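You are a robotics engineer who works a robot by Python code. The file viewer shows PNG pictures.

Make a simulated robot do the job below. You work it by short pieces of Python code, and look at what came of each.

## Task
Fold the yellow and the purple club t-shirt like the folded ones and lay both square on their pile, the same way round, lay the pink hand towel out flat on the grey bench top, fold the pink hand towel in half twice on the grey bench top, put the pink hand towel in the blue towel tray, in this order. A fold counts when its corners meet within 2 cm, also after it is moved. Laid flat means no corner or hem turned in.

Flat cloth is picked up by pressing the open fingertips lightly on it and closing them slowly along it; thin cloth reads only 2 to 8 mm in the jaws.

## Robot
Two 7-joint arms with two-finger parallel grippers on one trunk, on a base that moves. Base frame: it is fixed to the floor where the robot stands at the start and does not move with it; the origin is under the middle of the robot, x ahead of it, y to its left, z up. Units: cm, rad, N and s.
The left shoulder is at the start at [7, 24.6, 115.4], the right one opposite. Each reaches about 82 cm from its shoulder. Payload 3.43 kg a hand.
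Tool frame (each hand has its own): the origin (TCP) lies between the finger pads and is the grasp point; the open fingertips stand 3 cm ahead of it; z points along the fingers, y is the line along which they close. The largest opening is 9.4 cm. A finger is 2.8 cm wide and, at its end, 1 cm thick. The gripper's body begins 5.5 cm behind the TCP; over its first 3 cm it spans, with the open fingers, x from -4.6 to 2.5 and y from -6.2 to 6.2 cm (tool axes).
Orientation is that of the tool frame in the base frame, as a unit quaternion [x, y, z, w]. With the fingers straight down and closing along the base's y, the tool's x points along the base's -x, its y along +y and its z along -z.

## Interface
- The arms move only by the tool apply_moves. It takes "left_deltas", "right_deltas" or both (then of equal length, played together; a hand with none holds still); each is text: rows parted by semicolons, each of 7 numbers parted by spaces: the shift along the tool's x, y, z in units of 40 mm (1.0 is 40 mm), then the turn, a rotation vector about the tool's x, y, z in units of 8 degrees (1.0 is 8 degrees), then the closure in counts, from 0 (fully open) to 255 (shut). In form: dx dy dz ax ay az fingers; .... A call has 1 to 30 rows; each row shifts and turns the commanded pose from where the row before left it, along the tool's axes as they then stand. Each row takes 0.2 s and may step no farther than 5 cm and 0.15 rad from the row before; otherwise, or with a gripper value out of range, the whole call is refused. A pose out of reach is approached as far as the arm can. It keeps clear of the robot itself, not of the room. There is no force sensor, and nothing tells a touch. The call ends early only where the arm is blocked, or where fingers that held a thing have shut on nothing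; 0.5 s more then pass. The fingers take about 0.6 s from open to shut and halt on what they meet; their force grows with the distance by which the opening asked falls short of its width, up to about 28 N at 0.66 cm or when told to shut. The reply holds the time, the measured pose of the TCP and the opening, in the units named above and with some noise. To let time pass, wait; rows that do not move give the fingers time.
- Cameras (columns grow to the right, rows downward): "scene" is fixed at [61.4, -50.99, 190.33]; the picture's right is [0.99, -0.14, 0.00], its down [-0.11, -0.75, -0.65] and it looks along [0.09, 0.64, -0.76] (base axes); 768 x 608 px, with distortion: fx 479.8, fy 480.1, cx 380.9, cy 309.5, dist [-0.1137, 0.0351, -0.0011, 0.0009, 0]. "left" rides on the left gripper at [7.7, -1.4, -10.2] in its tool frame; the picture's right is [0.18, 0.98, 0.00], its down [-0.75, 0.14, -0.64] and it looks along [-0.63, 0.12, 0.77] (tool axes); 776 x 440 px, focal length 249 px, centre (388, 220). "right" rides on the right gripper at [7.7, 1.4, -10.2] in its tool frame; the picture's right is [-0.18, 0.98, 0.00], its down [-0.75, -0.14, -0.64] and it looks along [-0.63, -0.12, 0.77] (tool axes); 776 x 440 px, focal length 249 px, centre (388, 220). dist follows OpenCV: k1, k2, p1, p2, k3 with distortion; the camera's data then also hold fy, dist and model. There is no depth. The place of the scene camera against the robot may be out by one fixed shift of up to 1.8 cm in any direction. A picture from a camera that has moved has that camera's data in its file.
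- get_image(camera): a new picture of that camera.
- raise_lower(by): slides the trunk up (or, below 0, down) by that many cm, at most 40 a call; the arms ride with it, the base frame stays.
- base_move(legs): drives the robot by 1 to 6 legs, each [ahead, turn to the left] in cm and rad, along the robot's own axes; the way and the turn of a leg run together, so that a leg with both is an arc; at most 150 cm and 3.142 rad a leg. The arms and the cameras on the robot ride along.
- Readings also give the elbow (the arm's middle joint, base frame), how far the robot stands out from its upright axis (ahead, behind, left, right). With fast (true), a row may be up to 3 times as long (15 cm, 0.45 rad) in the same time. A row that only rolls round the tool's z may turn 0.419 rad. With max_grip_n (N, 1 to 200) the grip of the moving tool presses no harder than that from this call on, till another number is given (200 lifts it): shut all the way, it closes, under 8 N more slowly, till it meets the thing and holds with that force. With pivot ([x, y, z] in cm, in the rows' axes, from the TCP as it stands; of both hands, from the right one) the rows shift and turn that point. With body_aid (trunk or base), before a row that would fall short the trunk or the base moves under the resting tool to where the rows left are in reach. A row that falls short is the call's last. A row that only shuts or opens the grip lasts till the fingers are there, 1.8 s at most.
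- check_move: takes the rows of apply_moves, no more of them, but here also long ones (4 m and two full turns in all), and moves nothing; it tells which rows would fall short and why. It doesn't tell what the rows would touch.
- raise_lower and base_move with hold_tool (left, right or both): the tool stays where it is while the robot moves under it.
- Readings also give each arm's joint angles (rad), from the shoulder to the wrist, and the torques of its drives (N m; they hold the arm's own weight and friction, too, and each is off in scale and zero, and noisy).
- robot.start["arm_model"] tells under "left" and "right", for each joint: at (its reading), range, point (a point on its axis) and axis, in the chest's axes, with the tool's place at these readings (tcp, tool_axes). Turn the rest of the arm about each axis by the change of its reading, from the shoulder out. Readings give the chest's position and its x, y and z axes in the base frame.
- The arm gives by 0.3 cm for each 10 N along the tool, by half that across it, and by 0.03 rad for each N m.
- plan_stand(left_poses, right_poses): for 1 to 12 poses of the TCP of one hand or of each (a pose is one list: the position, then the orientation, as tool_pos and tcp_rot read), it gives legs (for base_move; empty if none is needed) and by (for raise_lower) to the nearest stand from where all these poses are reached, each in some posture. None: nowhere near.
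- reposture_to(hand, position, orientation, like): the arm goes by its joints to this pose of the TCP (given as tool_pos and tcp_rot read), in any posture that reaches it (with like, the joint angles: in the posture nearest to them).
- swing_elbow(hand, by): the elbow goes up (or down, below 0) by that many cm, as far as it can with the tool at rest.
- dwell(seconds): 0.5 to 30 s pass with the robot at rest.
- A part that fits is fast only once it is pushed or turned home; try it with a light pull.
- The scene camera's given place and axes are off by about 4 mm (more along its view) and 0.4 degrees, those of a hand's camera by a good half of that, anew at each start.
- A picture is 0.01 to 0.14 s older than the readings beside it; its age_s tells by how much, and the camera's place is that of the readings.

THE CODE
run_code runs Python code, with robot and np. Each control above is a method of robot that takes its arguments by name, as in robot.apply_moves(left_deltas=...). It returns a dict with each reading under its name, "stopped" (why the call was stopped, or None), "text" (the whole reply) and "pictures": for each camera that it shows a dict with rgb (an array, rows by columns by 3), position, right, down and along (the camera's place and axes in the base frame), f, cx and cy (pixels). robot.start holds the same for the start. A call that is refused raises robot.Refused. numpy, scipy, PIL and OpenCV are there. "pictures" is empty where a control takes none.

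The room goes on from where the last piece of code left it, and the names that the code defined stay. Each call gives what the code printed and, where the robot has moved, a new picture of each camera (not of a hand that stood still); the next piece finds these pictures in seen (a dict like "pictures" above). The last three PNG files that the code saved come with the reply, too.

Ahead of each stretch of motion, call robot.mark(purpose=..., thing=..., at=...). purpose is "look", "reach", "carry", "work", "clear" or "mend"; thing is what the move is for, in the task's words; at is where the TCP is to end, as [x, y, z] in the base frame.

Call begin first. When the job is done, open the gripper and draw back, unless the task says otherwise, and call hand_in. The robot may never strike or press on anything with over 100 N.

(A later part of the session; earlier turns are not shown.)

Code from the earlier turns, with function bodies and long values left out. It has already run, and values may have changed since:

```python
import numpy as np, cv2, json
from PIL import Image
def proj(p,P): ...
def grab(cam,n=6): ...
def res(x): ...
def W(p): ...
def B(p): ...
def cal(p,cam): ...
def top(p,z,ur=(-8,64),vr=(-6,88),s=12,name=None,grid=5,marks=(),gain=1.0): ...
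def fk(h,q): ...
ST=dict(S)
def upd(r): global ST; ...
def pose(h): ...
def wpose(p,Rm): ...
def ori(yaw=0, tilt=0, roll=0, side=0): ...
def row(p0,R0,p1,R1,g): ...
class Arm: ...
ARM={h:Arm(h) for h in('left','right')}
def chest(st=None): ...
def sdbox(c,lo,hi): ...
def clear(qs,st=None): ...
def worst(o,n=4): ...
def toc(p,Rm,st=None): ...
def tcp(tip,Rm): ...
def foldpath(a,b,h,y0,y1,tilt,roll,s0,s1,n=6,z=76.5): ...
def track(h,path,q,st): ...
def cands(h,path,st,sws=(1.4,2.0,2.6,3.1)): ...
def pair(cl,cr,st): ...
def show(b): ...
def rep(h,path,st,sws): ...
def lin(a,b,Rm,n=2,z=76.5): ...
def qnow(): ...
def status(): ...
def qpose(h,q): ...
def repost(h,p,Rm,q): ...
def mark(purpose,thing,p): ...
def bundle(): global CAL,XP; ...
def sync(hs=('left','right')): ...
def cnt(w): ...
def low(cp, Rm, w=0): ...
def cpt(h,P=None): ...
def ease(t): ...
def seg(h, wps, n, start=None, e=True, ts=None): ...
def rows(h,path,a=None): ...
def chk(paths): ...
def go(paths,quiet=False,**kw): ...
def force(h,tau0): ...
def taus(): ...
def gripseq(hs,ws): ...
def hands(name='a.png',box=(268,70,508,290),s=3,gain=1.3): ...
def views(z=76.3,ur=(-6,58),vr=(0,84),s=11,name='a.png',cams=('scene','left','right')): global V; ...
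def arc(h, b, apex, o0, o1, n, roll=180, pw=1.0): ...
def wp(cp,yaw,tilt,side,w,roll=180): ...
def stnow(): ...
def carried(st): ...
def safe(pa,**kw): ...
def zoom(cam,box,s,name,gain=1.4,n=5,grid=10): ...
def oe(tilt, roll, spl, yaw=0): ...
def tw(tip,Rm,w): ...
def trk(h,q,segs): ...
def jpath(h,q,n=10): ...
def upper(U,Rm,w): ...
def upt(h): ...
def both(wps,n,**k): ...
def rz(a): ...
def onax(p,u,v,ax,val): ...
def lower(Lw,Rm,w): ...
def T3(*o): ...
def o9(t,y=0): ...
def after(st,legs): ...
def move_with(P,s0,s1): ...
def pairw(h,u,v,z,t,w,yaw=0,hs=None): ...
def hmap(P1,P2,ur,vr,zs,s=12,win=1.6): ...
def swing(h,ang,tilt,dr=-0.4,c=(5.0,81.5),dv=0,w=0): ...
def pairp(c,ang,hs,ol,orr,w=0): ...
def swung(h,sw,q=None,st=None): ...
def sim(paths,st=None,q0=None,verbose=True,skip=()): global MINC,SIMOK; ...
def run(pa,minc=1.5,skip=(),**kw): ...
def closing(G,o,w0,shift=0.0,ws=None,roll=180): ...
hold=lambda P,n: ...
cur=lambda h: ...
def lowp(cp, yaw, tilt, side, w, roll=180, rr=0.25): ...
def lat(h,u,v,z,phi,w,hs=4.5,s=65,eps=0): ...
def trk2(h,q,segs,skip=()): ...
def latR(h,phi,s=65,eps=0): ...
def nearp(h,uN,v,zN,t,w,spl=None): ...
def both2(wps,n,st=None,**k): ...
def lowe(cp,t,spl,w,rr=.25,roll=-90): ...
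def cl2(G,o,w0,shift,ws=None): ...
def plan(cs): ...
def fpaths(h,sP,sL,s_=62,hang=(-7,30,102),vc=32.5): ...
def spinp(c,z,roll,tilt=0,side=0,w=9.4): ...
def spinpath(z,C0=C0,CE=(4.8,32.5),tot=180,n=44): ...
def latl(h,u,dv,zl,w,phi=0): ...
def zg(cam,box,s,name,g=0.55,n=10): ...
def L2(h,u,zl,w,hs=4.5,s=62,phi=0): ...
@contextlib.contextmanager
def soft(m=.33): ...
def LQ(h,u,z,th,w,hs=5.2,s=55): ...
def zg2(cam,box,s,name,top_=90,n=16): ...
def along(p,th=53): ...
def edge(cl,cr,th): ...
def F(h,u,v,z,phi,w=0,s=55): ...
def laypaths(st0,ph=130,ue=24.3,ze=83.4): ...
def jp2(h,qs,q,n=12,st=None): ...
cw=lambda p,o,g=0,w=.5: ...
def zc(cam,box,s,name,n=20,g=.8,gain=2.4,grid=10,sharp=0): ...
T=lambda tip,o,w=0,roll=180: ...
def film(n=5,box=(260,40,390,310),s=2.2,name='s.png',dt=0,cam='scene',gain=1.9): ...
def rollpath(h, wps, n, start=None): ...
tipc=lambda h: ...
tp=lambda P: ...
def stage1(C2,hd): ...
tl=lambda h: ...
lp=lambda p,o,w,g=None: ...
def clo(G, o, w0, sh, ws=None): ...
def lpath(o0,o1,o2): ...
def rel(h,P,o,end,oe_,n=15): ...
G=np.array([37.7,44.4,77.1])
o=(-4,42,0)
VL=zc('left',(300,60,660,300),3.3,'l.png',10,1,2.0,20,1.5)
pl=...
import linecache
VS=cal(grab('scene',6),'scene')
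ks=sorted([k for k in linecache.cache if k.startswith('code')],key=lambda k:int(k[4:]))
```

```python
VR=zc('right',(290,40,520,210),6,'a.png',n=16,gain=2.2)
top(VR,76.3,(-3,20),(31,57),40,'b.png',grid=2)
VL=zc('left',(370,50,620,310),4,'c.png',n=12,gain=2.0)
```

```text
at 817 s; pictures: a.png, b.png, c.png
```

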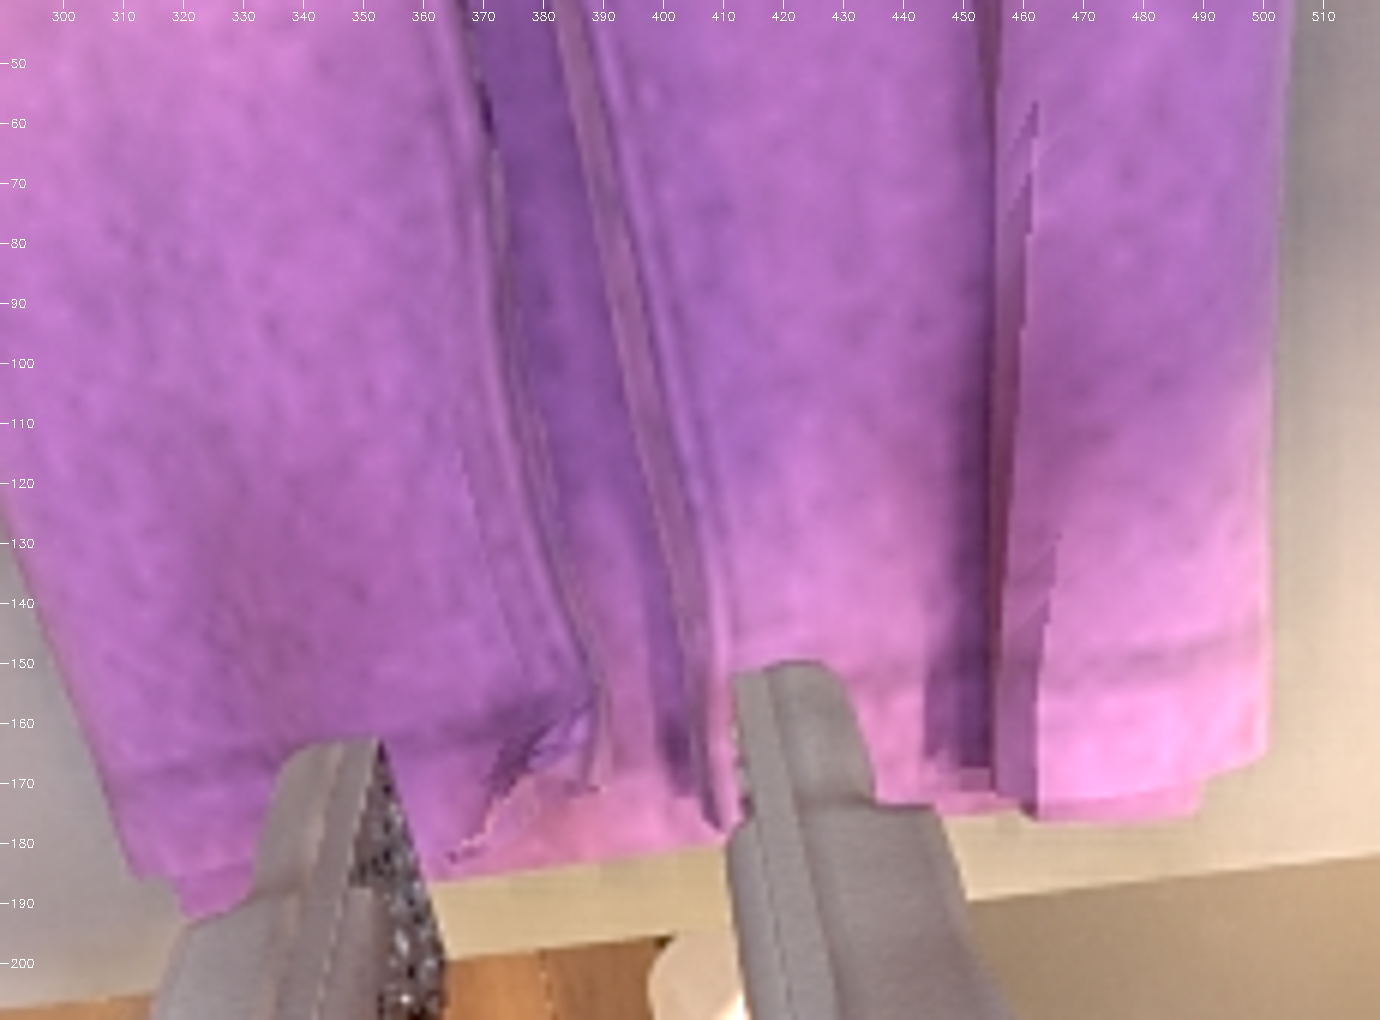

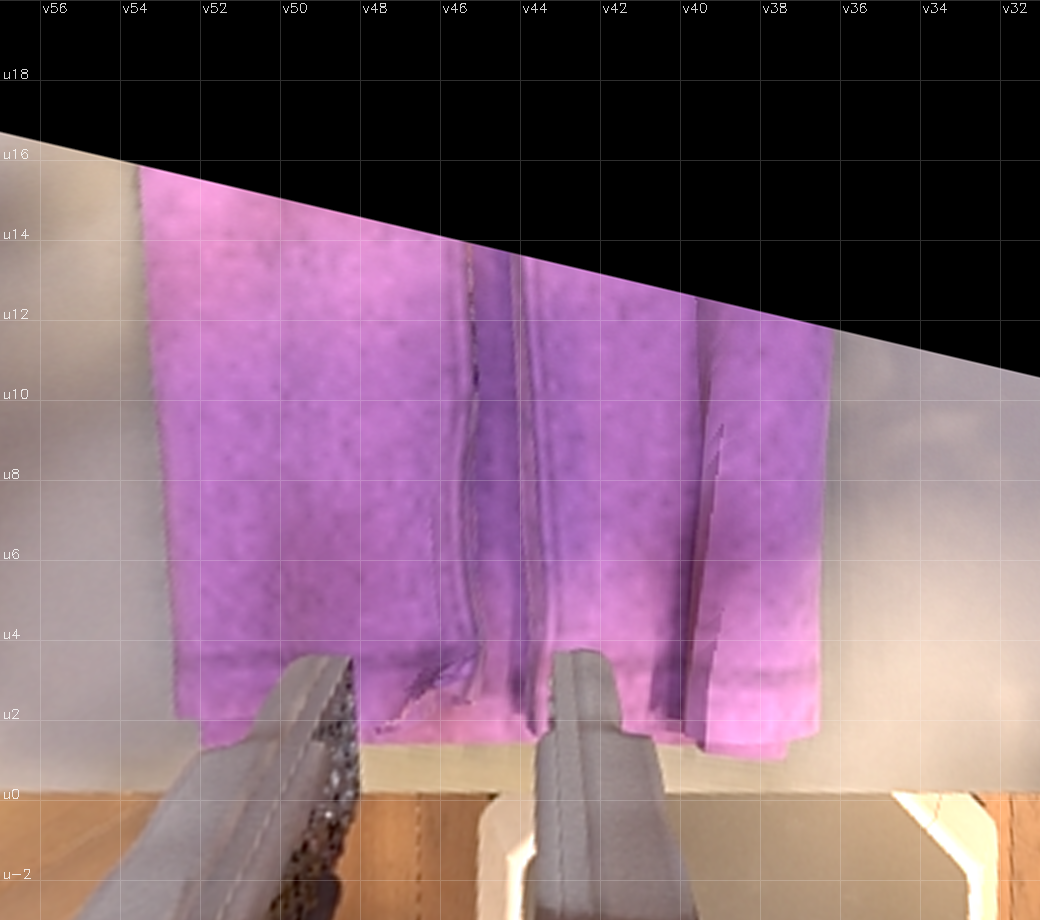

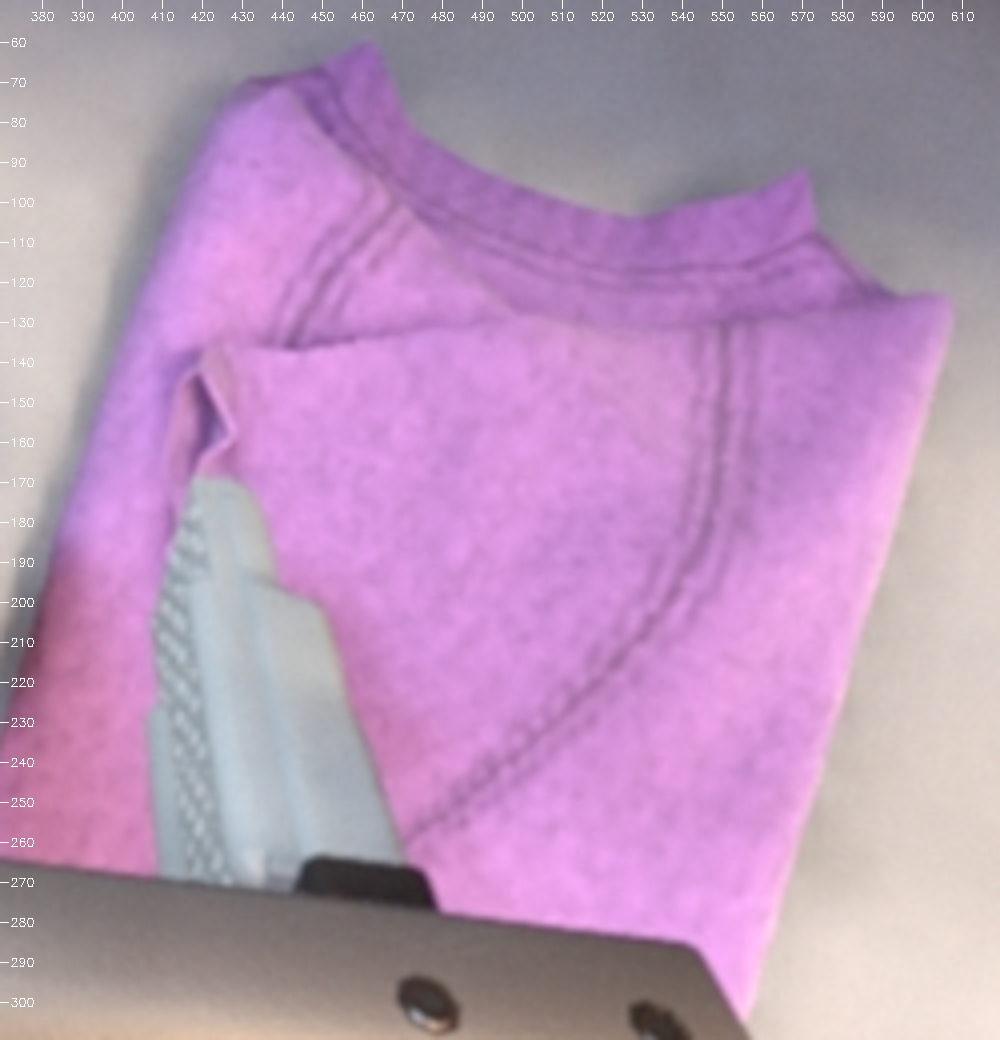

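```python
s0=stnow(); legs=[[-24.5,-0.07]]
for dz in (0,4):
    s1=after(s0,legs); s1=s1[:3]+(s1[3]+dz,); cs=carried(s1); print('=====',np.round(s1,1),{h:cpt(h,cs[h][:2]).round(1).tolist() for h in ARM})
    SP={'left':-13,'right':16}; VV={'left':50.2,'right':38.8}
    RLh=oe(60,-90,SP['left']); RRh=oe(60,-90,SP['right'])
    def plan(cs):
        return {'left':seg('left',[tw([6,50,85],ori(2,52,225,3),4),upper([0.5,VV['left'],82],RLh,7)],20,start=cs['left']),
                'right':seg('right',[tw([-12,37,81],ori(6,37,228),4),upper([0.5,VV['right'],82],RRh,7)],20,start=cs['right'])}
    pa=plan(cs)
    with soft():
        q1=sim(pa,s1,qnow())
        pb={h:seg(h,[upper([3.5,VV[h],76.2],Rm,9.4),tw([0,VV[h],76.5],Rm,0),tw([-8,VV[h],84],oe(40,-90,SP[h]),0),tw([-17.3,VV[h],94.6],oe(2,-90,SP[h]),0),tw([-13.5,VV[h],92.8],oe(2,-90,SP[h]),0)],30,start=pa[h][-1]) for h,Rm in (('left',RLh),('right',RRh))}
        q2=sim(pb,s1,q1,skip=('bench',))
        s2=after(s1,[[16,0]])
        pc={h:seg(h,[tw([7,VV[h],87],oe(-5,-90,SP[h]),0),tw([13.4,VV[h],78.3],oe(-20,-90,SP[h]),0)],14,start=move_with(pb[h][-1],s1,s2)) for h in ARM}
        q3=sim(pc,s2,q2)
```

```text
===== [-56.6  34.   -4.8 111.1] {'left': [9.8, 49.6, 84.0], 'right': [-21.7, 43.3, 81.8]}
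sim 20 err {'left': 0.01, 'right': 0.01} lim {'left': (0.36, 4), 'right': (0.46, 7)} step {'left': [1.1, 0.113], 'right': [1.3, 0.107]} dq {'left': 0.11, 'right': 0.09} 
    [('arms', 2.7, 'cam/box@19'), ('l:bench', 9.8, 'body+@16'), ('r:bench', 10.2, 'body+@19'), ('r:chest', 11.8, 'wrist@0'), ('l:wall', 12.5, 'elbow@0')] 
    {'left': [2.1, 0.12, 0.06, 2.15, -0.54, 1.28, 1.2], 'right': [0.7, 0.28, 1.82, 1.71, -0.51, 1.2, 2.54]}
sim 30 err {'left': 0.01, 'right': 0} lim {'left': (0.0, 1), 'right': (0.31, 7)} step {'left': [2.5, 0.069], 'right': [2.5, 0.069]} dq {'left': 1.01, 'right': 0.09} 
    [('l:wall', -1.1, 'elbow@24'), ('arms', 2.7, 'cam/box@11'), ('r:chest', 11.2, 'elbow@5'), ('r:pile', 11.7, 'cam@5'), ('l:handle', 13.0, 'elbow@5')] 
    {'left': [2.75, 0.75, 0.34, 2.21, -0.59, -0.97, 2.6], 'right': [1.11, 0.16, 2.1, 1.76, 0.41, 2.22, 2.08]}
sim 14 err {'left': 0, 'right': 3.86} lim {'left': (0.24, 1), 'right': (0.0, 2)} step {'left': [1.8, 0.04], 'right': [1.8, 0.04]} dq {'left': 0.09, 'right': 0.23} 
    [('l:frame', 1.4, 'elbow@4'), ('l:wall', 1.6, 'elbow@0'), ('arms', 2.7, 'cam/box@1'), ('r:pile', 6.3, 'cam@13'), ('l:shelf', 6.8, 'wrist@13')] 
    {'left': [1.88, 0.49, 0.6, 1.27, -0.16, -1.38, 2.31], 'right': [1.29, -0.4, 2.0, 0.19, 0.77, 1.93, 1.46]}
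===== [-56.6  34.   -4.8 115.1] {'left': [9.8, 49.6, 88.0], 'right': [-21.7, 43.3, 85.8]}
sim 20 err {'left': 0.01, 'right': 0} lim {'left': (0.43, 2), 'right': (0.37, 7)} step {'left': [1.1, 0.111], 'right': [1.4, 0.11]} dq {'left': 0.11, 'right': 0.1} 
    [('arms', 2.7, 'cam/box@19'), ('l:bench', 9.3, 'body+@14'), ('r:bench', 10.2, 'body+@19'), ('r:chest', 11.8, 'wrist@0'), ('l:wall', 12.5, 'elbow@0')] 
    {'left': [1.95, 0.03, 0.03, 2.05, -0.55, 1.35, 1.26], 'right': [0.65, 0.26, 1.8, 1.62, -0.57, 1.1, 2.63]}
sim 30 err {'left': 0.01, 'right': 0} lim {'left': (0.04, 1), 'right': (0.2, 7)} step {'left': [2.5, 0.069], 'right': [2.5, 0.069]} dq {'left': 0.16, 'right': 0.1} 
    [('arms', 2.7, 'cam/box@11'), ('r:chest', 9.7, 'elbow@5'), ('r:pile', 11.7, 'cam@5'), ('l:wall', 11.7, 'elbow@25'), ('l:handle', 14.8, 'fa2@12')] 
    {'left': [2.76, 0.26, 0.09, 2.22, 0.04, -0.59, 1.88], 'right': [1.03, 0.18, 2.06, 1.76, 0.4, 2.12, 2.1]}
sim 14 err {'left': 0, 'right': 4.14} lim {'left': (0.24, 1), 'right': (0.0, 2)} step {'left': [1.8, 0.04], 'right': [1.8, 0.04]} dq {'left': 0.1, 'right': 0.26} 
    [('arms', 2.7, 'cam/box@1'), ('r:pile', 3.3, 'cam@13'), ('l:shelf', 6.8, 'wrist@13'), ('r:bench', 7.2, 'body-@13'), ('r:shelf', 7.3, 'wrist@11')] 
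    {'left': [1.89, 0.24, 0.23, 1.2, 0.26, -1.24, 1.99], 'right': [1.24, -0.4, 2.2, 0.03, 0.58, 1.84, 1.41]}
at 817 s; pictures: none, as the robot has not moved
```

```python
s0=stnow()
for legs,dz,fw in (([[-24.5,0.0]],4,18),([[-26,0.0]],4,21),([[-26,0.0]],0,21),([[-26,0.03]],4,20),([[-26,-0.03]],6,22)):
    s1=after(s0,legs); s1=s1[:3]+(s1[3]+dz,); cs=carried(s1); print('=====',legs,fw,np.round(s1,1),{h:cpt(h,cs[h][:2]).round(1).tolist() for h in ARM})
    pa=plan(cs)
    with soft():
        q1=sim(pa,s1,qnow(),verbose=False); print(MINC,SIMOK)
        pb={h:seg(h,[upper([3.5,VV[h],76.2],Rm,9.4),tw([0,VV[h],76.5],Rm,0),tw([-8,VV[h],84],oe(40,-90,SP[h]),0),tw([-17.3,VV[h],94.6],oe(2,-90,SP[h]),0),tw([-13.5,VV[h],92.8],oe(2,-90,SP[h]),0)],30,start=pa[h][-1]) for h,Rm in (('left',RLh),('right',RRh))}
        q2=sim(pb,s1,q1,skip=('bench',))
        s2=after(s1,[[fw,0]])
        pc={h:seg(h,[tw([8.5,VV[h],86],oe(-7,-90,SP[h]),0),tw([13.4,VV[h],78.3],oe(-20,-90,SP[h]),0)],14,start=move_with(pb[h][-1],s1,s2)) for h in ARM}
        q3=sim(pc,s2,q2)
```

```text
===== [[-24.5, 0.0]] 18 [-56.6  33.1  -0.8 115.1] {'left': [8.5, 53.4, 88.0], 'right': [-22.5, 44.9, 85.8]}
2.592925046718131 True
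sim 30 err {'left': 0.01, 'right': 0} lim {'left': (0.1, 1), 'right': (0.15, 7)} step {'left': [2.5, 0.069], 'right': [2.5, 0.069]} dq {'left': 0.15, 'right': 0.1} 
    [('arms', 2.7, 'cam/box@11'), ('r:chest', 11.1, 'elbow@5'), ('r:pile', 11.7, 'cam@5'), ('l:wall', 12.2, 'elbow@25'), ('l:handle', 13.8, 'elbow@5')] 
    {'left': [2.71, 0.23, 0.16, 2.15, 0.07, -0.62, 1.86], 'right': [1.02, 0.25, 2.07, 1.81, 0.4, 2.13, 2.16]}
sim 14 err {'left': 0.01, 'right': 0.01} lim {'left': (0.29, 1), 'right': (0.3, 2)} step {'left': [1.7, 0.039], 'right': [1.7, 0.039]} dq {'left': 0.09, 'right': 0.11} 
    [('arms', 2.7, 'cam/box@1'), ('r:pile', 6.2, 'cam@13'), ('l:shelf', 6.8, 'wrist@13'), ('r:shelf', 7.1, 'wrist@13'), ('l:bench', 7.9, 'body-@13')] 
    {'left': [1.89, 0.15, 0.25, 1.22, 0.27, -1.22, 1.99], 'right': [1.05, -0.1, 2.09, 0.72, 0.62, 1.94, 1.67]}
===== [[-26, 0.0]] 21 [-58.1  33.2  -0.8 115.1] {'left': [7.0, 53.4, 88.0], 'right': [-24.0, 44.9, 85.8]}
2.5844185701531845 True
sim 30 err {'left': 0.01, 'right': 0} lim {'left': (0.13, 1), 'right': (0.17, 7)} step {'left': [2.5, 0.069], 'right': [2.5, 0.069]} dq {'left': 0.15, 'right': 0.1} 
    [('arms', 2.7, 'cam/box@11'), ('r:chest', 10.6, 'elbow@5'), ('r:pile', 11.7, 'cam@5'), ('l:wall', 12.8, 'elbow@25'), ('l:handle', 12.9, 'elbow@5')] 
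    {'left': [2.67, 0.21, 0.16, 2.09, 0.11, -0.65, 1.83], 'right': [1.04, 0.24, 2.08, 1.76, 0.41, 2.11, 2.12]}
sim 14 err {'left': 0.01, 'right': 0} lim {'left': (0.32, 1), 'right': (0.36, 2)} step {'left': [1.5, 0.037], 'right': [1.5, 0.037]} dq {'left': 0.09, 'right': 0.1} 
    [('arms', 2.7, 'cam/box@1'), ('r:pile', 6.2, 'cam@13'), ('l:shelf', 6.8, 'wrist@13'), ('r:shelf', 7.1, 'wrist@13'), ('l:bench', 7.9, 'body-@13')] 
    {'left': [1.94, 0.15, 0.22, 1.31, 0.28, -1.16, 1.96], 'right': [1.0, -0.04, 2.08, 0.86, 0.61, 1.96, 1.73]}
===== [[-26, 0.0]] 21 [-58.1  33.2  -0.8 111.1] {'left': [7.0, 53.4, 84.0], 'right': [-24.0, 44.9, 81.8]}
2.61194063123242 True
sim 30 err {'left': 0.01, 'right': 0} lim {'left': (0.0, 1), 'right': (0.29, 7)} step {'left': [2.5, 0.069], 'right': [2.5, 0.069]} dq {'left': 0.15, 'right': 0.09} 
    [('arms', 2.7, 'cam/box@11'), ('l:handle', 10.8, 'elbow@5'), ('r:pile', 11.7, 'cam@5'), ('r:chest', 12.1, 'elbow@5'), ('l:wall', 13.1, 'elbow@15')] 
    {'left': [2.79, 0.15, 0.13, 2.09, 0.26, -0.77, 1.8], 'right': [1.11, 0.22, 2.12, 1.76, 0.42, 2.21, 2.09]}
sim 14 err {'left': 0.01, 'right': 0} lim {'left': (0.2, 1), 'right': (0.39, 2)} step {'left': [1.5, 0.037], 'right': [1.5, 0.037]} dq {'left': 0.08, 'right': 0.09} 
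    [('arms', 2.7, 'cam/box@13'), ('r:pile', 6.2, 'cam@13'), ('l:shelf', 6.8, 'wrist@13'), ('r:shelf', 7.1, 'wrist@13'), ('l:bench', 7.9, 'body-@13')] 
    {'left': [2.05, 0.11, 0.16, 1.37, 0.39, -1.21, 1.94], 'right': [1.04, -0.01, 2.1, 0.95, 0.58, 2.06, 1.74]}
===== [[-26, 0.03]] 20 [-58.1  32.8   0.9 115.1] {'left': [6.4, 54.9, 88.0], 'right': [-24.4, 45.5, 85.8]}
2.625236066339129 True
sim 30 err {'left': 0.01, 'right': 0} lim {'left': (0.15, 1), 'right': (0.15, 7)} step {'left': [2.5, 0.069], 'right': [2.5, 0.069]} dq {'left': 0.14, 'right': 0.1} 
    [('arms', 2.7, 'cam/box@11'), ('r:chest', 11.2, 'elbow@5'), ('r:pile', 11.7, 'cam@5'), ('l:handle', 12.3, 'elbow@5'), ('l:wall', 13.1, 'elbow@25')] 
    {'left': [2.65, 0.19, 0.18, 2.06, 0.13, -0.66, 1.82], 'right': [1.03, 0.27, 2.09, 1.78, 0.41, 2.11, 2.14]}
sim 14 err {'left': 0.01, 'right': 0} lim {'left': (0.34, 1), 'right': (0.39, 2)} step {'left': [1.6, 0.037], 'right': [1.6, 0.037]} dq {'left': 0.09, 'right': 0.1} 
    [('arms', 2.7, 'cam/box@1'), ('r:pile', 6.2, 'cam@13'), ('l:shelf', 6.8, 'wrist@13'), ('r:shelf', 7.1, 'wrist@13'), ('l:bench', 7.9, 'body-@13')] 
    {'left': [1.89, 0.1, 0.24, 1.2, 0.31, -1.23, 1.98], 'right': [1.01, -0.01, 2.09, 0.86, 0.62, 1.96, 1.72]}
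===== [[-26, -0.03]] 22 [-58.1  33.5  -2.5 117.1] {'left': [7.6, 51.8, 90.0], 'right': [-23.6, 44.2, 87.8]}
2.673087640948877 True
sim 30 err {'left': 0.01, 'right': 0} lim {'left': (0.15, 4), 'right': (0.13, 7)} step {'left': [2.5, 0.069], 'right': [2.5, 0.069]} dq {'left': 0.14, 'right': 0.11} 
    [('arms', 2.7, 'cam/box@12'), ('r:chest', 9.1, 'elbow@5'), ('r:pile', 11.7, 'cam@5'), ('l:wall', 12.1, 'elbow@25'), ('l:handle', 14.2, 'elbow@5')] 
    {'left': [2.63, 0.24, 0.14, 2.12, 0.03, -0.57, 1.86], 'right': [1.01, 0.22, 2.05, 1.73, 0.41, 2.06, 2.11]}
sim 14 err {'left': 0.01, 'right': 0.01} lim {'left': (0.35, 1), 'right': (0.3, 2)} step {'left': [1.5, 0.037], 'right': [1.5, 0.037]} dq {'left': 0.09, 'right': 0.11} 
    [('arms', 2.7, 'cam/box@1'), ('r:pile', 6.2, 'cam@13'), ('l:shelf', 6.8, 'wrist@13'), ('r:shelf', 7.1, 'wrist@13'), ('l:bench', 7.9, 'body-@13')] 
    {'left': [1.92, 0.22, 0.23, 1.36, 0.2, -1.08, 1.94], 'right': [0.98, -0.1, 2.06, 0.8, 0.61, 1.91, 1.72]}
at 817 s; pictures: none, as the robot has not moved
```

```python
s0=stnow()
for legs,dz,fw in (([[-28.5,0.02]],0,22),([[-26,0.02]],4,20)):
    s1=after(s0,legs); s1=s1[:3]+(s1[3]+dz,); cs=carried(s1); print('=====',legs,fw,np.round(s1,1),{h:cpt(h,cs[h][:2]).round(1).tolist() for h in ARM})
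    pa=plan(cs)
    with soft():
        q1=sim(pa,s1,qnow(),verbose=False); print(MINC,SIMOK)
        pb={h:seg(h,[upper([3.5,VV[h],76.2],Rm,9.4),tw([0,VV[h],76.5],Rm,0),tw([-8,VV[h],84],oe(40,-90,SP[h]),0),tw([-17.3,VV[h],94.6],oe(2,-90,SP[h]),0),tw([-13.5,VV[h],92.8],oe(2,-90,SP[h]),0)],30,start=pa[h][-1]) for h,Rm in (('left',RLh),('right',RRh))}
        q2=sim(pb,s1,q1,skip=('bench',))
        s2=after(s1,[[fw,0]])
        pc={h:seg(h,[tw([8.5,VV[h],86],oe(-7,-90,SP[h]),0),tw([13.4,VV[h],78.3],oe(-20,-90,SP[h]),0),tw([18.5,VV[h],78.5],oe(-5,-90,SP[h]),2.4),tw([18.8,VV[h],83.5],oe(8,-90,SP[h]),2.4)],24,start=move_with(pb[h][-1],s1,s2)) for h in ARM}
        q3=sim(pc,s2,q2)
        C0=np.array([5.5,44.5]); R0_=210
        pl=seg('left',[spinp([12,48],85,240,3,-5,6),spinp(C0,80,R0_),spinp(C0,77.05,R0_)],16,ts=[0,.42,.78,1],start=pc['left'][-1])
        pr=seg('right',[tw([14,30,90],oe(12,-90,16),4),tw([9,20,95],oe(20,-90,15),6)],16,start=pc['right'][-1])
        q4=sim({'left':pl,'right':pr},s2,q3,skip=('bench',))
        ps=spinpath(77.0,C0=C0,CE=(4.0,32.6),tot=184,n=50); q5=sim({'left':ps},s2,q4,skip=('bench',))
```

```text
===== [[-28.5, 0.02]] 22 [-60.6  32.9   0.3 111.1] {'left': [4.1, 54.4, 84.0], 'right': [-26.7, 45.3, 81.8]}
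2.668298125125938 True
sim 30 err {'left': 0.01, 'right': 0} lim {'left': (0.08, 1), 'right': (0.31, 7)} step {'left': [2.5, 0.069], 'right': [2.5, 0.069]} dq {'left': 0.15, 'right': 0.09} 
    [('arms', 2.7, 'cam/box@15'), ('l:handle', 8.8, 'elbow@5'), ('r:pile', 11.7, 'cam@5'), ('r:chest', 11.7, 'elbow@5'), ('l:wall', 11.9, 'elbow@12')] 
    {'left': [2.71, 0.1, 0.13, 1.97, 0.34, -0.83, 1.76], 'right': [1.13, 0.21, 2.13, 1.67, 0.43, 2.19, 2.05]}
sim 24 err {'left': 0.01, 'right': 0.01} lim {'left': (0.27, 1), 'right': (0.37, 2)} step {'left': [1.9, 0.066], 'right': [1.9, 0.066]} dq {'left': 0.11, 'right': 0.14} 
    [('arms', 2.7, 'cam/box@11'), ('l:shelf', 5.8, 'wrist@15'), ('r:shelf', 6.1, 'wrist@15'), ('r:pile', 6.2, 'cam@12'), ('r:towel', 7.8, 'wrist@15')] 
    {'left': [2.29, 0.07, 0.14, 1.59, 0.31, -0.66, 1.64], 'right': [1.05, 0.12, 2.13, 1.28, 0.39, 1.83, 1.91]}
sim 16 err {'left': 0.01, 'right': 0} lim {'left': (0.0, 2), 'right': (0.18, 3)} step {'left': [2.5, 0.122], 'right': [2.0, 0.022]} dq {'left': 0.18, 'right': 0.08} 
    [('arms', 3.1, 'cam/box@0'), ('l:shelf', 8.3, 'wrist@0'), ('r:shelf', 8.3, 'wrist@0'), ('r:towel', 9.6, 'wrist@0'), ('l:towel', 9.8, 'wrist@0')] 
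    {'left': [2.37, -0.4, 0.16, 1.9, 0.53, -0.51, 2.77], 'right': [0.92, 0.84, 2.39, 2.2, 0.51, 2.03, 1.93]}
sim 50 err {'left': 0.01} lim {'left': (0.0, 2)} step {'left': [1.2, 0.144]} dq {'left': 0.11} 
    [('l:pile', 6.1, 'body-@49'), ('arms', 6.7, 'wrist/body+@49'), ('l:shelf', 10.1, 'wrist@22'), ('l:towel', 11.7, 'wrist@22'), ('l:handle', 12.7, 'sh@0')] 
    {'left': [2.16, -0.18, 0.61, 1.72, -0.55, -0.73, 0.72]}
===== [[-26, 0.02]] 20 [-58.1  32.9   0.3 115.1] {'left': [6.6, 54.4, 88.0], 'right': [-24.2, 45.3, 85.8]}
2.6158887374856565 True
sim 30 err {'left': 0.01, 'right': 0} lim {'left': (0.15, 1), 'right': (0.16, 7)} step {'left': [2.5, 0.069], 'right': [2.5, 0.069]} dq {'left': 0.14, 'right': 0.1} 
    [('arms', 2.7, 'cam/box@11'), ('r:chest', 11.0, 'elbow@5'), ('r:pile', 11.7, 'cam@5'), ('l:handle', 12.5, 'elbow@5'), ('l:wall', 13.0, 'elbow@25')] 
    {'left': [2.66, 0.19, 0.17, 2.07, 0.12, -0.66, 1.83], 'right': [1.03, 0.26, 2.09, 1.77, 0.41, 2.11, 2.14]}
sim 24 err {'left': 0.01, 'right': 0.01} lim {'left': (0.33, 1), 'right': (0.36, 2)} step {'left': [1.9, 0.066], 'right': [1.9, 0.066]} dq {'left': 0.11, 'right': 0.15} 
    [('arms', 2.7, 'cam/box@23'), ('l:shelf', 5.8, 'wrist@15'), ('r:shelf', 6.1, 'wrist@15'), ('r:pile', 6.2, 'cam@13'), ('r:towel', 7.8, 'wrist@15')] 
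    {'left': [2.19, 0.14, 0.2, 1.58, 0.1, -0.57, 1.72], 'right': [0.99, 0.12, 2.09, 1.27, 0.4, 1.74, 1.95]}
sim 16 err {'left': 0.01, 'right': 0} lim {'left': (0.0, 2), 'right': (0.22, 3)} step {'left': [2.5, 0.122], 'right': [2.0, 0.022]} dq {'left': 0.11, 'right': 0.08} 
    [('arms', 3.1, 'cam/box@0'), ('l:shelf', 8.3, 'wrist@0'), ('r:shelf', 8.3, 'wrist@0'), ('r:towel', 9.6, 'wrist@0'), ('l:towel', 9.8, 'wrist@0')] 
    {'left': [2.25, -0.4, 0.14, 1.86, 0.49, -0.41, 2.76], 'right': [0.83, 0.88, 2.34, 2.22, 0.51, 1.89, 2.0]}
sim 50 err {'left': 0.01} lim {'left': (0.0, 2)} step {'left': [1.2, 0.144]} dq {'left': 0.11} 
    [('l:pile', 6.1, 'body-@49'), ('arms', 6.7, 'wrist/body+@49'), ('l:shelf', 10.1, 'wrist@22'), ('l:towel', 11.7, 'wrist@22'), ('l:chest', 13.2, 'elbow@0')] 
    {'left': [2.07, -0.23, 0.56, 1.68, -0.62, -0.65, 0.74]}
at 817 s; pictures: none, as the robot has not moved
```

```python
mark('reach','purple club t-shirt',[-1,38.8,81])
upd(robot.base_move(legs=[[-26,0.02]])); upd(robot.raise_lower(by=4)); upd(robot.dwell(seconds=0.5)); sync(); status()
VS=cal(grab('scene',6),'scene'); top(VS,76.6,(-6,46),(28,62),20,'b.png',gain=1.5)
pa=plan({h:cur(h) for h in ARM})
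if run(pa,minc=2):
    VL=cal(grab('left',6),'left'); VR=cal(grab('right',6),'right')
    a=top(VL,76.5,(-6,18),(32,58),26,grid=2,gain=2); b=top(VR,76.5,(-6,18),(32,58),26,grid=2,gain=2)
    Image.fromarray(np.hstack([a,b])).save('a.png')
```

```text
t 820.7 stopped None chest [-57.8  33.  115.1] 0.1
  left tip [ 7.9  54.29 88.94] z [ 0.68  0.26 -0.68] grip 3.16 q [2.08 0.33 0.55 1.69 0.72 0.98 1.55] sw 2.54 elb [-25.  66. 127.]
  right tip [-22.58  45.21  86.11] z [ 0.27  0.13 -0.95] grip 3.25 q [1.24 0.08 1.56 1.9  0.33 1.91 1.19] sw 1.54 elb [-23.   9. 106.]
   [('arms', 6.0, 'wrist/cam'), ('l:wall', 10.6, 'elbow'), ('r:chest', 11.8, 'wrist'), ('l:frame', 14.4, 'elbow'), ('l:handle', 15.2, 'fa0')]
sim 20 err {'left': 0.01, 'right': 0} lim {'left': (0.46, 2), 'right': (0.33, 7)} step {'left': [1.1, 0.119], 'right': [1.6, 0.117]} dq {'left': 0.11, 'right': 0.11} 
    [('arms', 2.6, 'cam/body-@15'), ('l:bench', 8.9, 'body+@13'), ('r:bench', 10.2, 'body+@19'), ('l:wall', 10.8, 'elbow@0'), ('r:chest', 11.9, 'wrist@0')] 
    {'left': [1.94, 0.06, 0.1, 1.94, -0.55, 1.21, 1.23], 'right': [0.67, 0.32, 1.81, 1.63, -0.58, 1.14, 2.67]}
err {'left': ([0.06, -0.01, -0.03], 0.006), 'right': ([-0.02, 0.05, 0.01], 0.004)}
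t 825.3 stopped None chest [-57.9  33.  115.1] 0.1
  left tip [-1.2  50.19 78.93] z [ 0.84 -0.22 -0.49] grip 6.97 q [ 1.94  0.06  0.11  1.94 -0.54  1.2   1.24] sw 3.01 elb [-23.  59. 123.]
  right tip [-1.27 38.86 78.99] z [ 0.83  0.28 -0.48] grip 6.99 q [ 0.67  0.32  1.8   1.63 -0.58  1.14  2.68] sw 1.1 elb [-33.   2.  93.]
   [('arms', 2.6, 'cam/box'), ('l:bench', 9.8, 'body+'), ('r:bench', 10.3, 'body+'), ('r:chest', 13.7, 'elbow'), ('l:handle', 13.7, 'fa1')]
at 825 s; pictures: scene, right, left, b.png, a.png
```

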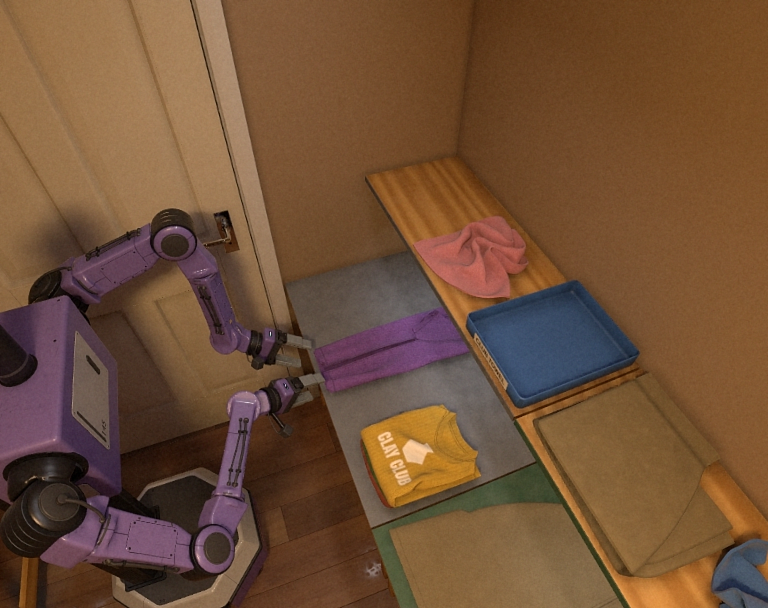

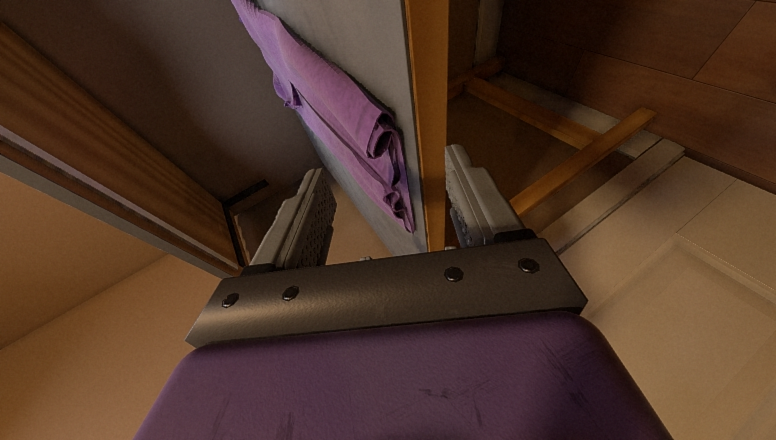

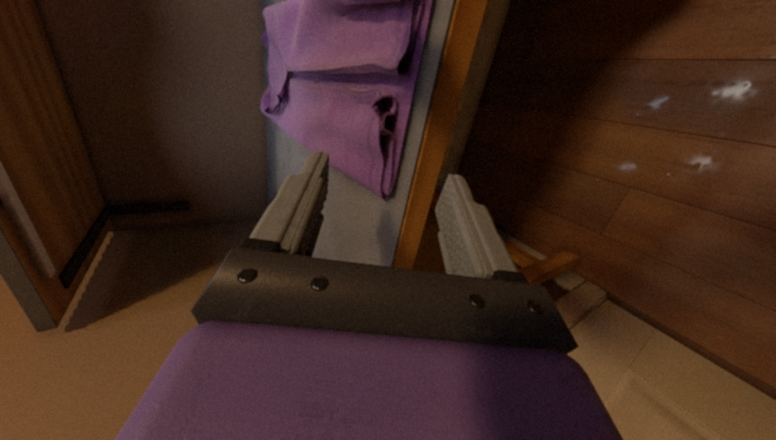

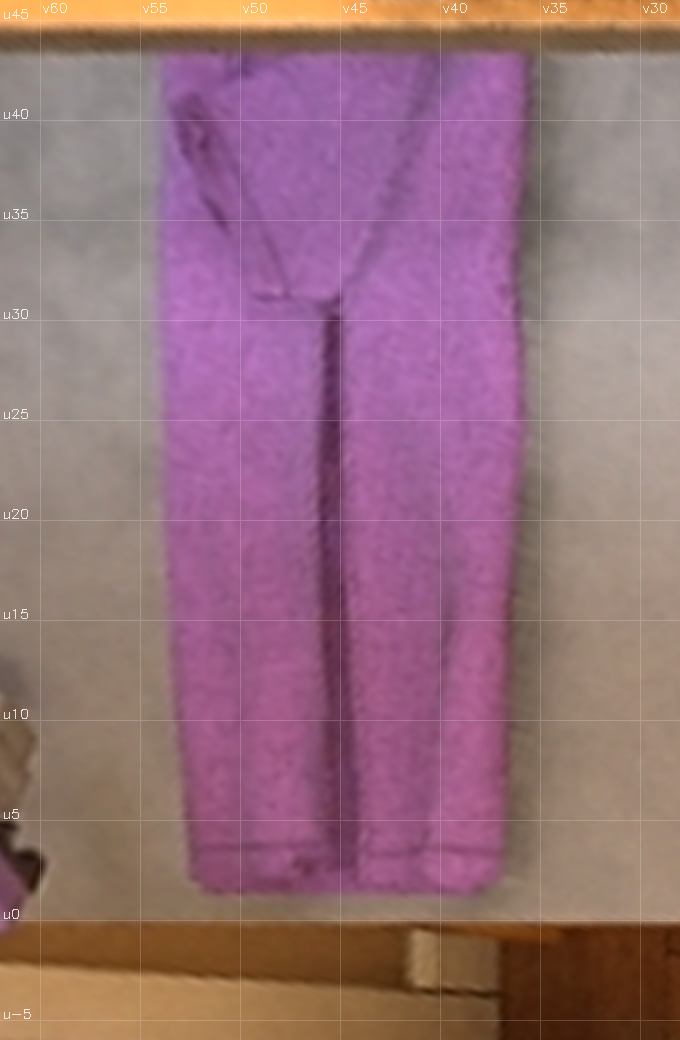

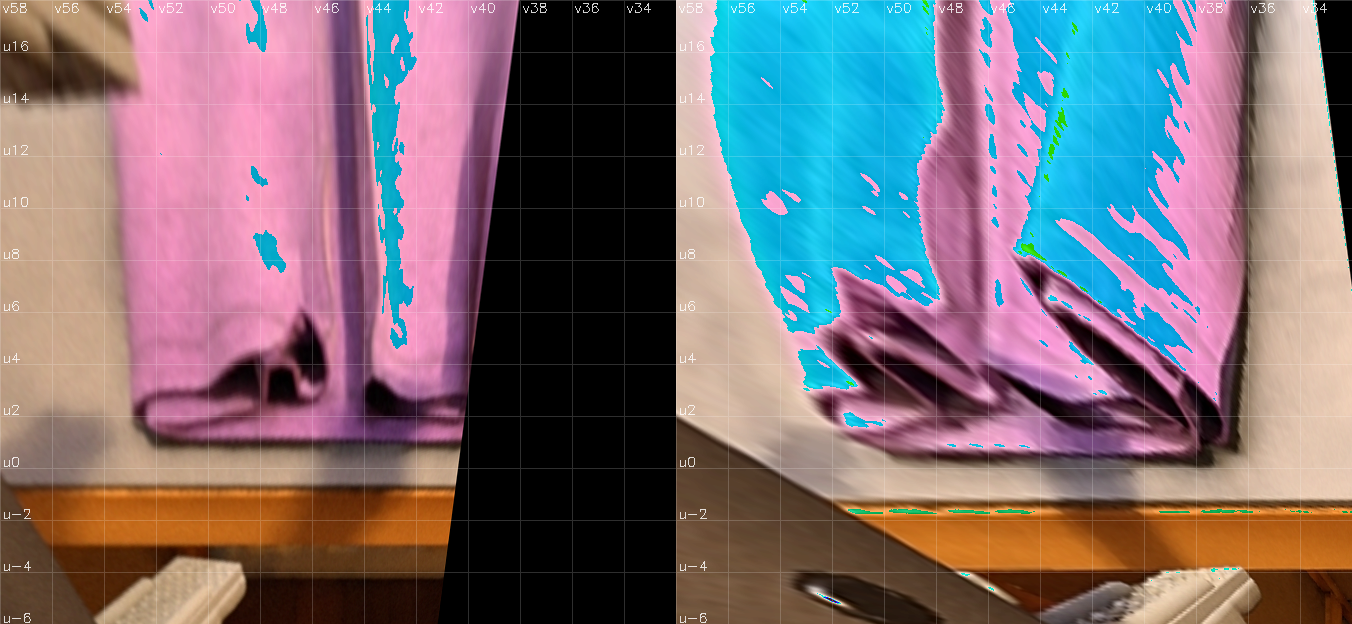

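```python
VR=zc('right',(300,60,440,240),6,'a.png',n=16,gain=1.8)
VL=zc('left',(330,0,440,205),5,'b.png',n=16,gain=1.8)
print(B(VR['position']),B(VL['position']))
# cross-section: rectify both pictures on the plane u=1.8
def sect(P,u,vr,zr,s=50,name=None):
    vs=np.arange(vr[1],vr[0],-1/s); zs=np.arange(zr[1],zr[0],-1/s); Z,Vv=np.meshgrid(zs,vs,indexing='ij')
    uv=proj(P,W(np.stack([np.full_like(Z,u),Vv,Z],-1))).astype(np.float32); a=cv2.remap(P['rgb'],uv[...,0],uv[...,1],cv2.INTER_CUBIC); b=a.copy()
    for z in range(int(np.ceil(zr[0])),int(zr[1])+1): y=int((zr[1]-z)*s); cv2.line(b,(0,y),(b.shape[1],y),(255,255,255),1); cv2.putText(a,'z%d'%z,(2,y-2),0,.45,(255,255,255),1)
    for v in range(int(np.ceil(vr[0])),int(vr[1])+1,2): x=int((vr[1]-v)*s); cv2.line(b,(x,0),(x,b.shape[0]),(255,255,255),1); cv2.putText(a,'v%d'%v,(x+2,12),0,.45,(255,255,255),1)
    a=cv2.addWeighted(a,.82,b,.18,0)
    if name: Image.fromarray(a).save(name)
    return a
Image.fromarray(np.vstack([sect(VR,1.7,(34,55),(74.5,80)),sect(VL,1.7,(34,55),(74.5,80))])).save('c.png')
```

```text
[-11.21031335  27.74253397  82.90201218] [-13.21545024  45.47639085  87.53546501]
at 825 s; pictures: a.png, b.png, c.png
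```

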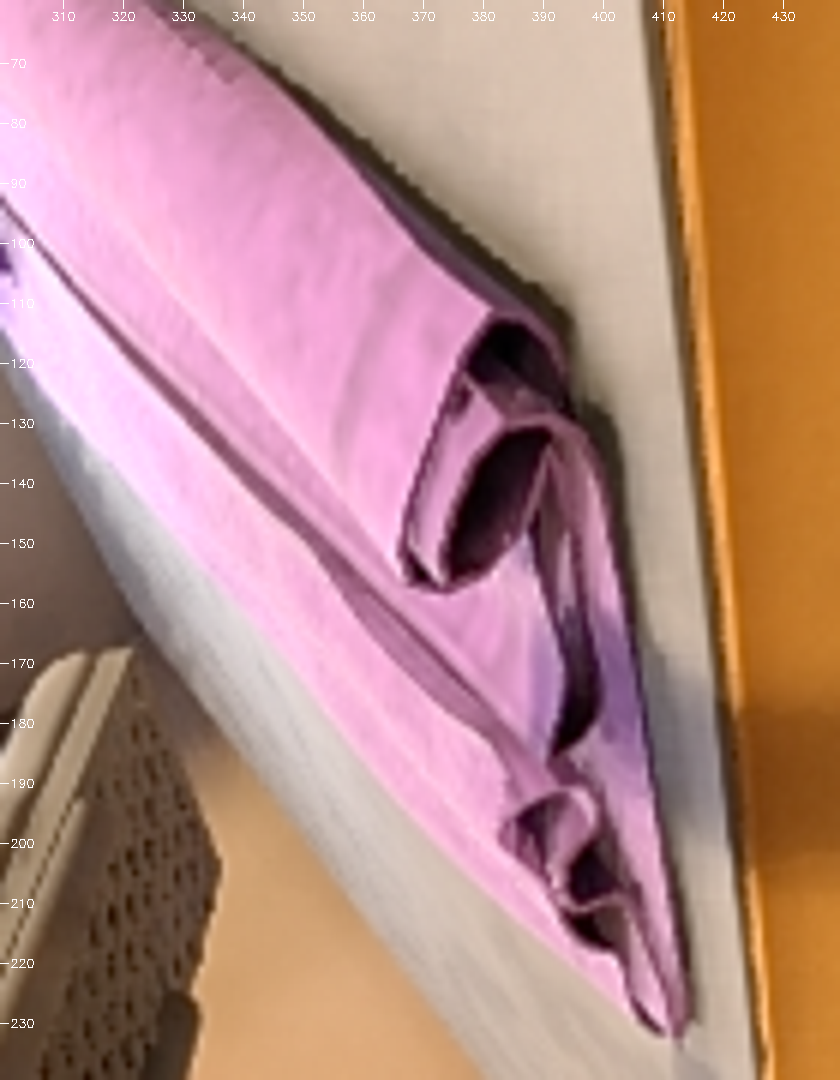

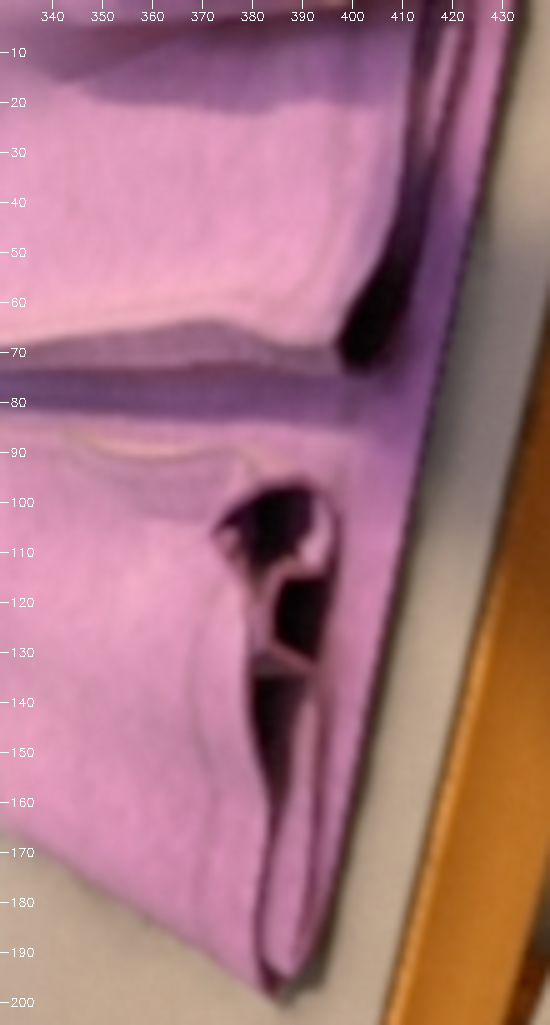

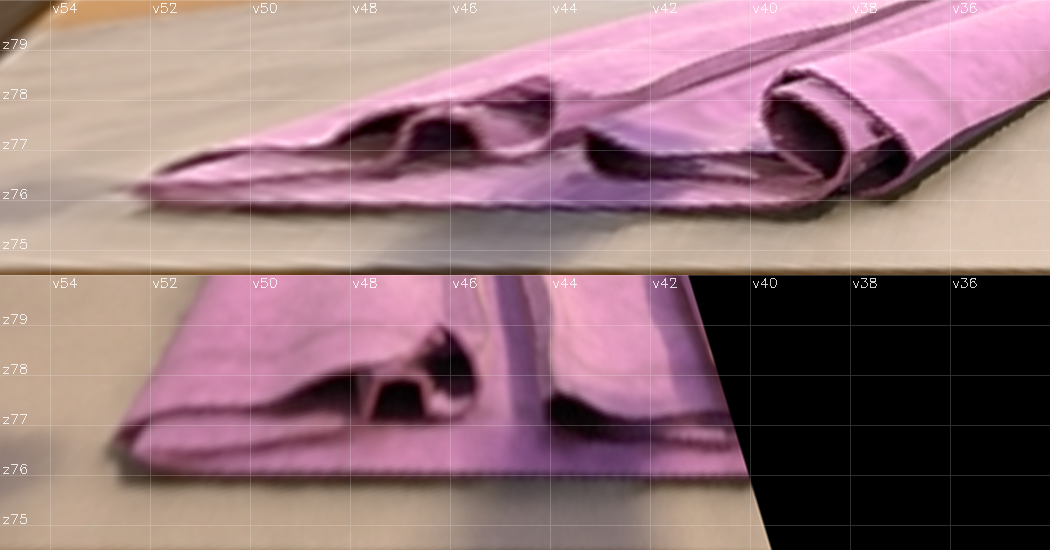

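```python
RL2=oe(60,-90,-17); RR2=oe(60,-90,17)
pl=seg('left',[upper([2.0,51.0,79.6],RL2,9.4),upper([3.6,51.1,78.2],RL2,9.4),upper([3.8,51.1,76.3],RL2,9.4)],10,ts=[0,.42,.7,1])
pr=seg('right',[upper([2.6,41.0,80.6],RR2,9.4),upper([4.4,42.2,78.8],RR2,9.4),upper([4.6,42.1,77.0],RR2,9.4)],10,ts=[0,.42,.7,1])
pr2=seg('right',[upper([4.6,39,76.95],RR2,9.4),upper([4.4,36.6,76.7],RRh,9.4)],9,start=pr[-1])
q1=sim({'left':pl+hold(pl[-1],9),'right':pr+pr2},skip=('bench',))
```

```text
sim 19 err {'left': 0.01, 'right': 0.01} lim {'left': (0.47, 2), 'right': (0.16, 7)} step {'left': [1.1, 0.021], 'right': [1.5, 0.005]} dq {'left': 0.05, 'right': 0.08} 
    [('arms', 1.4, 'cam/box@6'), ('r:chest', 10.0, 'elbow@9'), ('r:pile', 10.0, 'cam@18'), ('l:handle', 11.2, 'fa0@5'), ('l:wall', 15.7, 'elbow@5')] 
    {'left': [1.7, 0.1, 0.08, 1.64, -0.71, 1.15, 1.35], 'right': [0.64, 0.28, 1.83, 1.38, -0.59, 0.88, 2.84]}
at 825 s; pictures: none, as the robot has not moved
```

```python
RL2=oe(60,-90,-19); RR2=oe(60,-90,19)
pl=seg('left',[upper([2.0,51.0,79.6],RL2,9.4),upper([3.6,51.1,78.2],RL2,9.4),upper([3.8,51.1,76.3],RL2,9.4)],10,ts=[0,.42,.7,1])
pr=seg('right',[upper([2.6,41.0,80.6],RR2,9.4),upper([4.4,42.3,78.8],RR2,9.4),upper([4.6,42.2,77.0],RR2,9.4)],10,ts=[0,.42,.7,1])
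pr2=seg('right',[upper([4.6,39,76.95],RR2,9.4),upper([4.4,36.8,76.8],RRh,9.4)],9,start=pr[-1])
mark('mend','purple club t-shirt',pr2[-1][0])
run({'left':pl+hold(pl[-1],9),'right':pr+pr2},skip=('bench',),minc=1.8)
VR=zc('right',(280,80,460,260),5,'a.png',n=10,gain=1.8)
VS=cal(grab('scene',6),'scene'); top(VS,76.6,(-6,46),(28,62),20,'b.png',gain=1.5)
VL=zc('left',(280,0,460,220),4,'c.png',n=10,gain=1.8)
```

```text
sim 19 err {'left': 0.01, 'right': 0.01} lim {'left': (0.47, 2), 'right': (0.15, 7)} step {'left': [1.1, 0.031], 'right': [1.5, 0.016]} dq {'left': 0.06, 'right': 0.09} 
    [('arms', 2.4, 'cam/box@6'), ('r:pile', 10.0, 'cam@15'), ('r:chest', 10.2, 'elbow@9'), ('l:handle', 10.6, 'fa0@5'), ('l:wall', 15.1, 'elbow@4')] 
    {'left': [1.69, 0.12, 0.08, 1.63, -0.77, 1.15, 1.38], 'right': [0.64, 0.28, 1.83, 1.38, -0.59, 0.89, 2.83]}
err {'left': ([0.05, -0.08, 0.17], 0.009), 'right': ([-0.07, 0.09, 0.08], 0.004)}
t 830.2 stopped None chest [-57.9  32.9 115.1] 0.1
  left tip [ 1.51 51.04 72.42] z [ 0.82 -0.32 -0.47] grip 9.39 q [ 1.69  0.12  0.08  1.63 -0.76  1.15  1.37] sw 3.0 elb [-22.  61. 116.]
  right tip [ 1.98 36.9  72.81] z [ 0.83  0.28 -0.48] grip 9.37 q [ 0.54  0.24  1.96  1.38 -0.61  0.85  2.72] sw 0.94 elb [-35.   4.  91.]
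   [('l:bench', 3.8, 'body-'), ('r:bench', 4.4, 'body-'), ('arms', 6.9, 'cam/box'), ('r:pile', 10.1, 'cam'), ('r:chest', 10.5, 'elbow')]
at 831 s; pictures: scene, right, left, a.png, b.png, c.png
```

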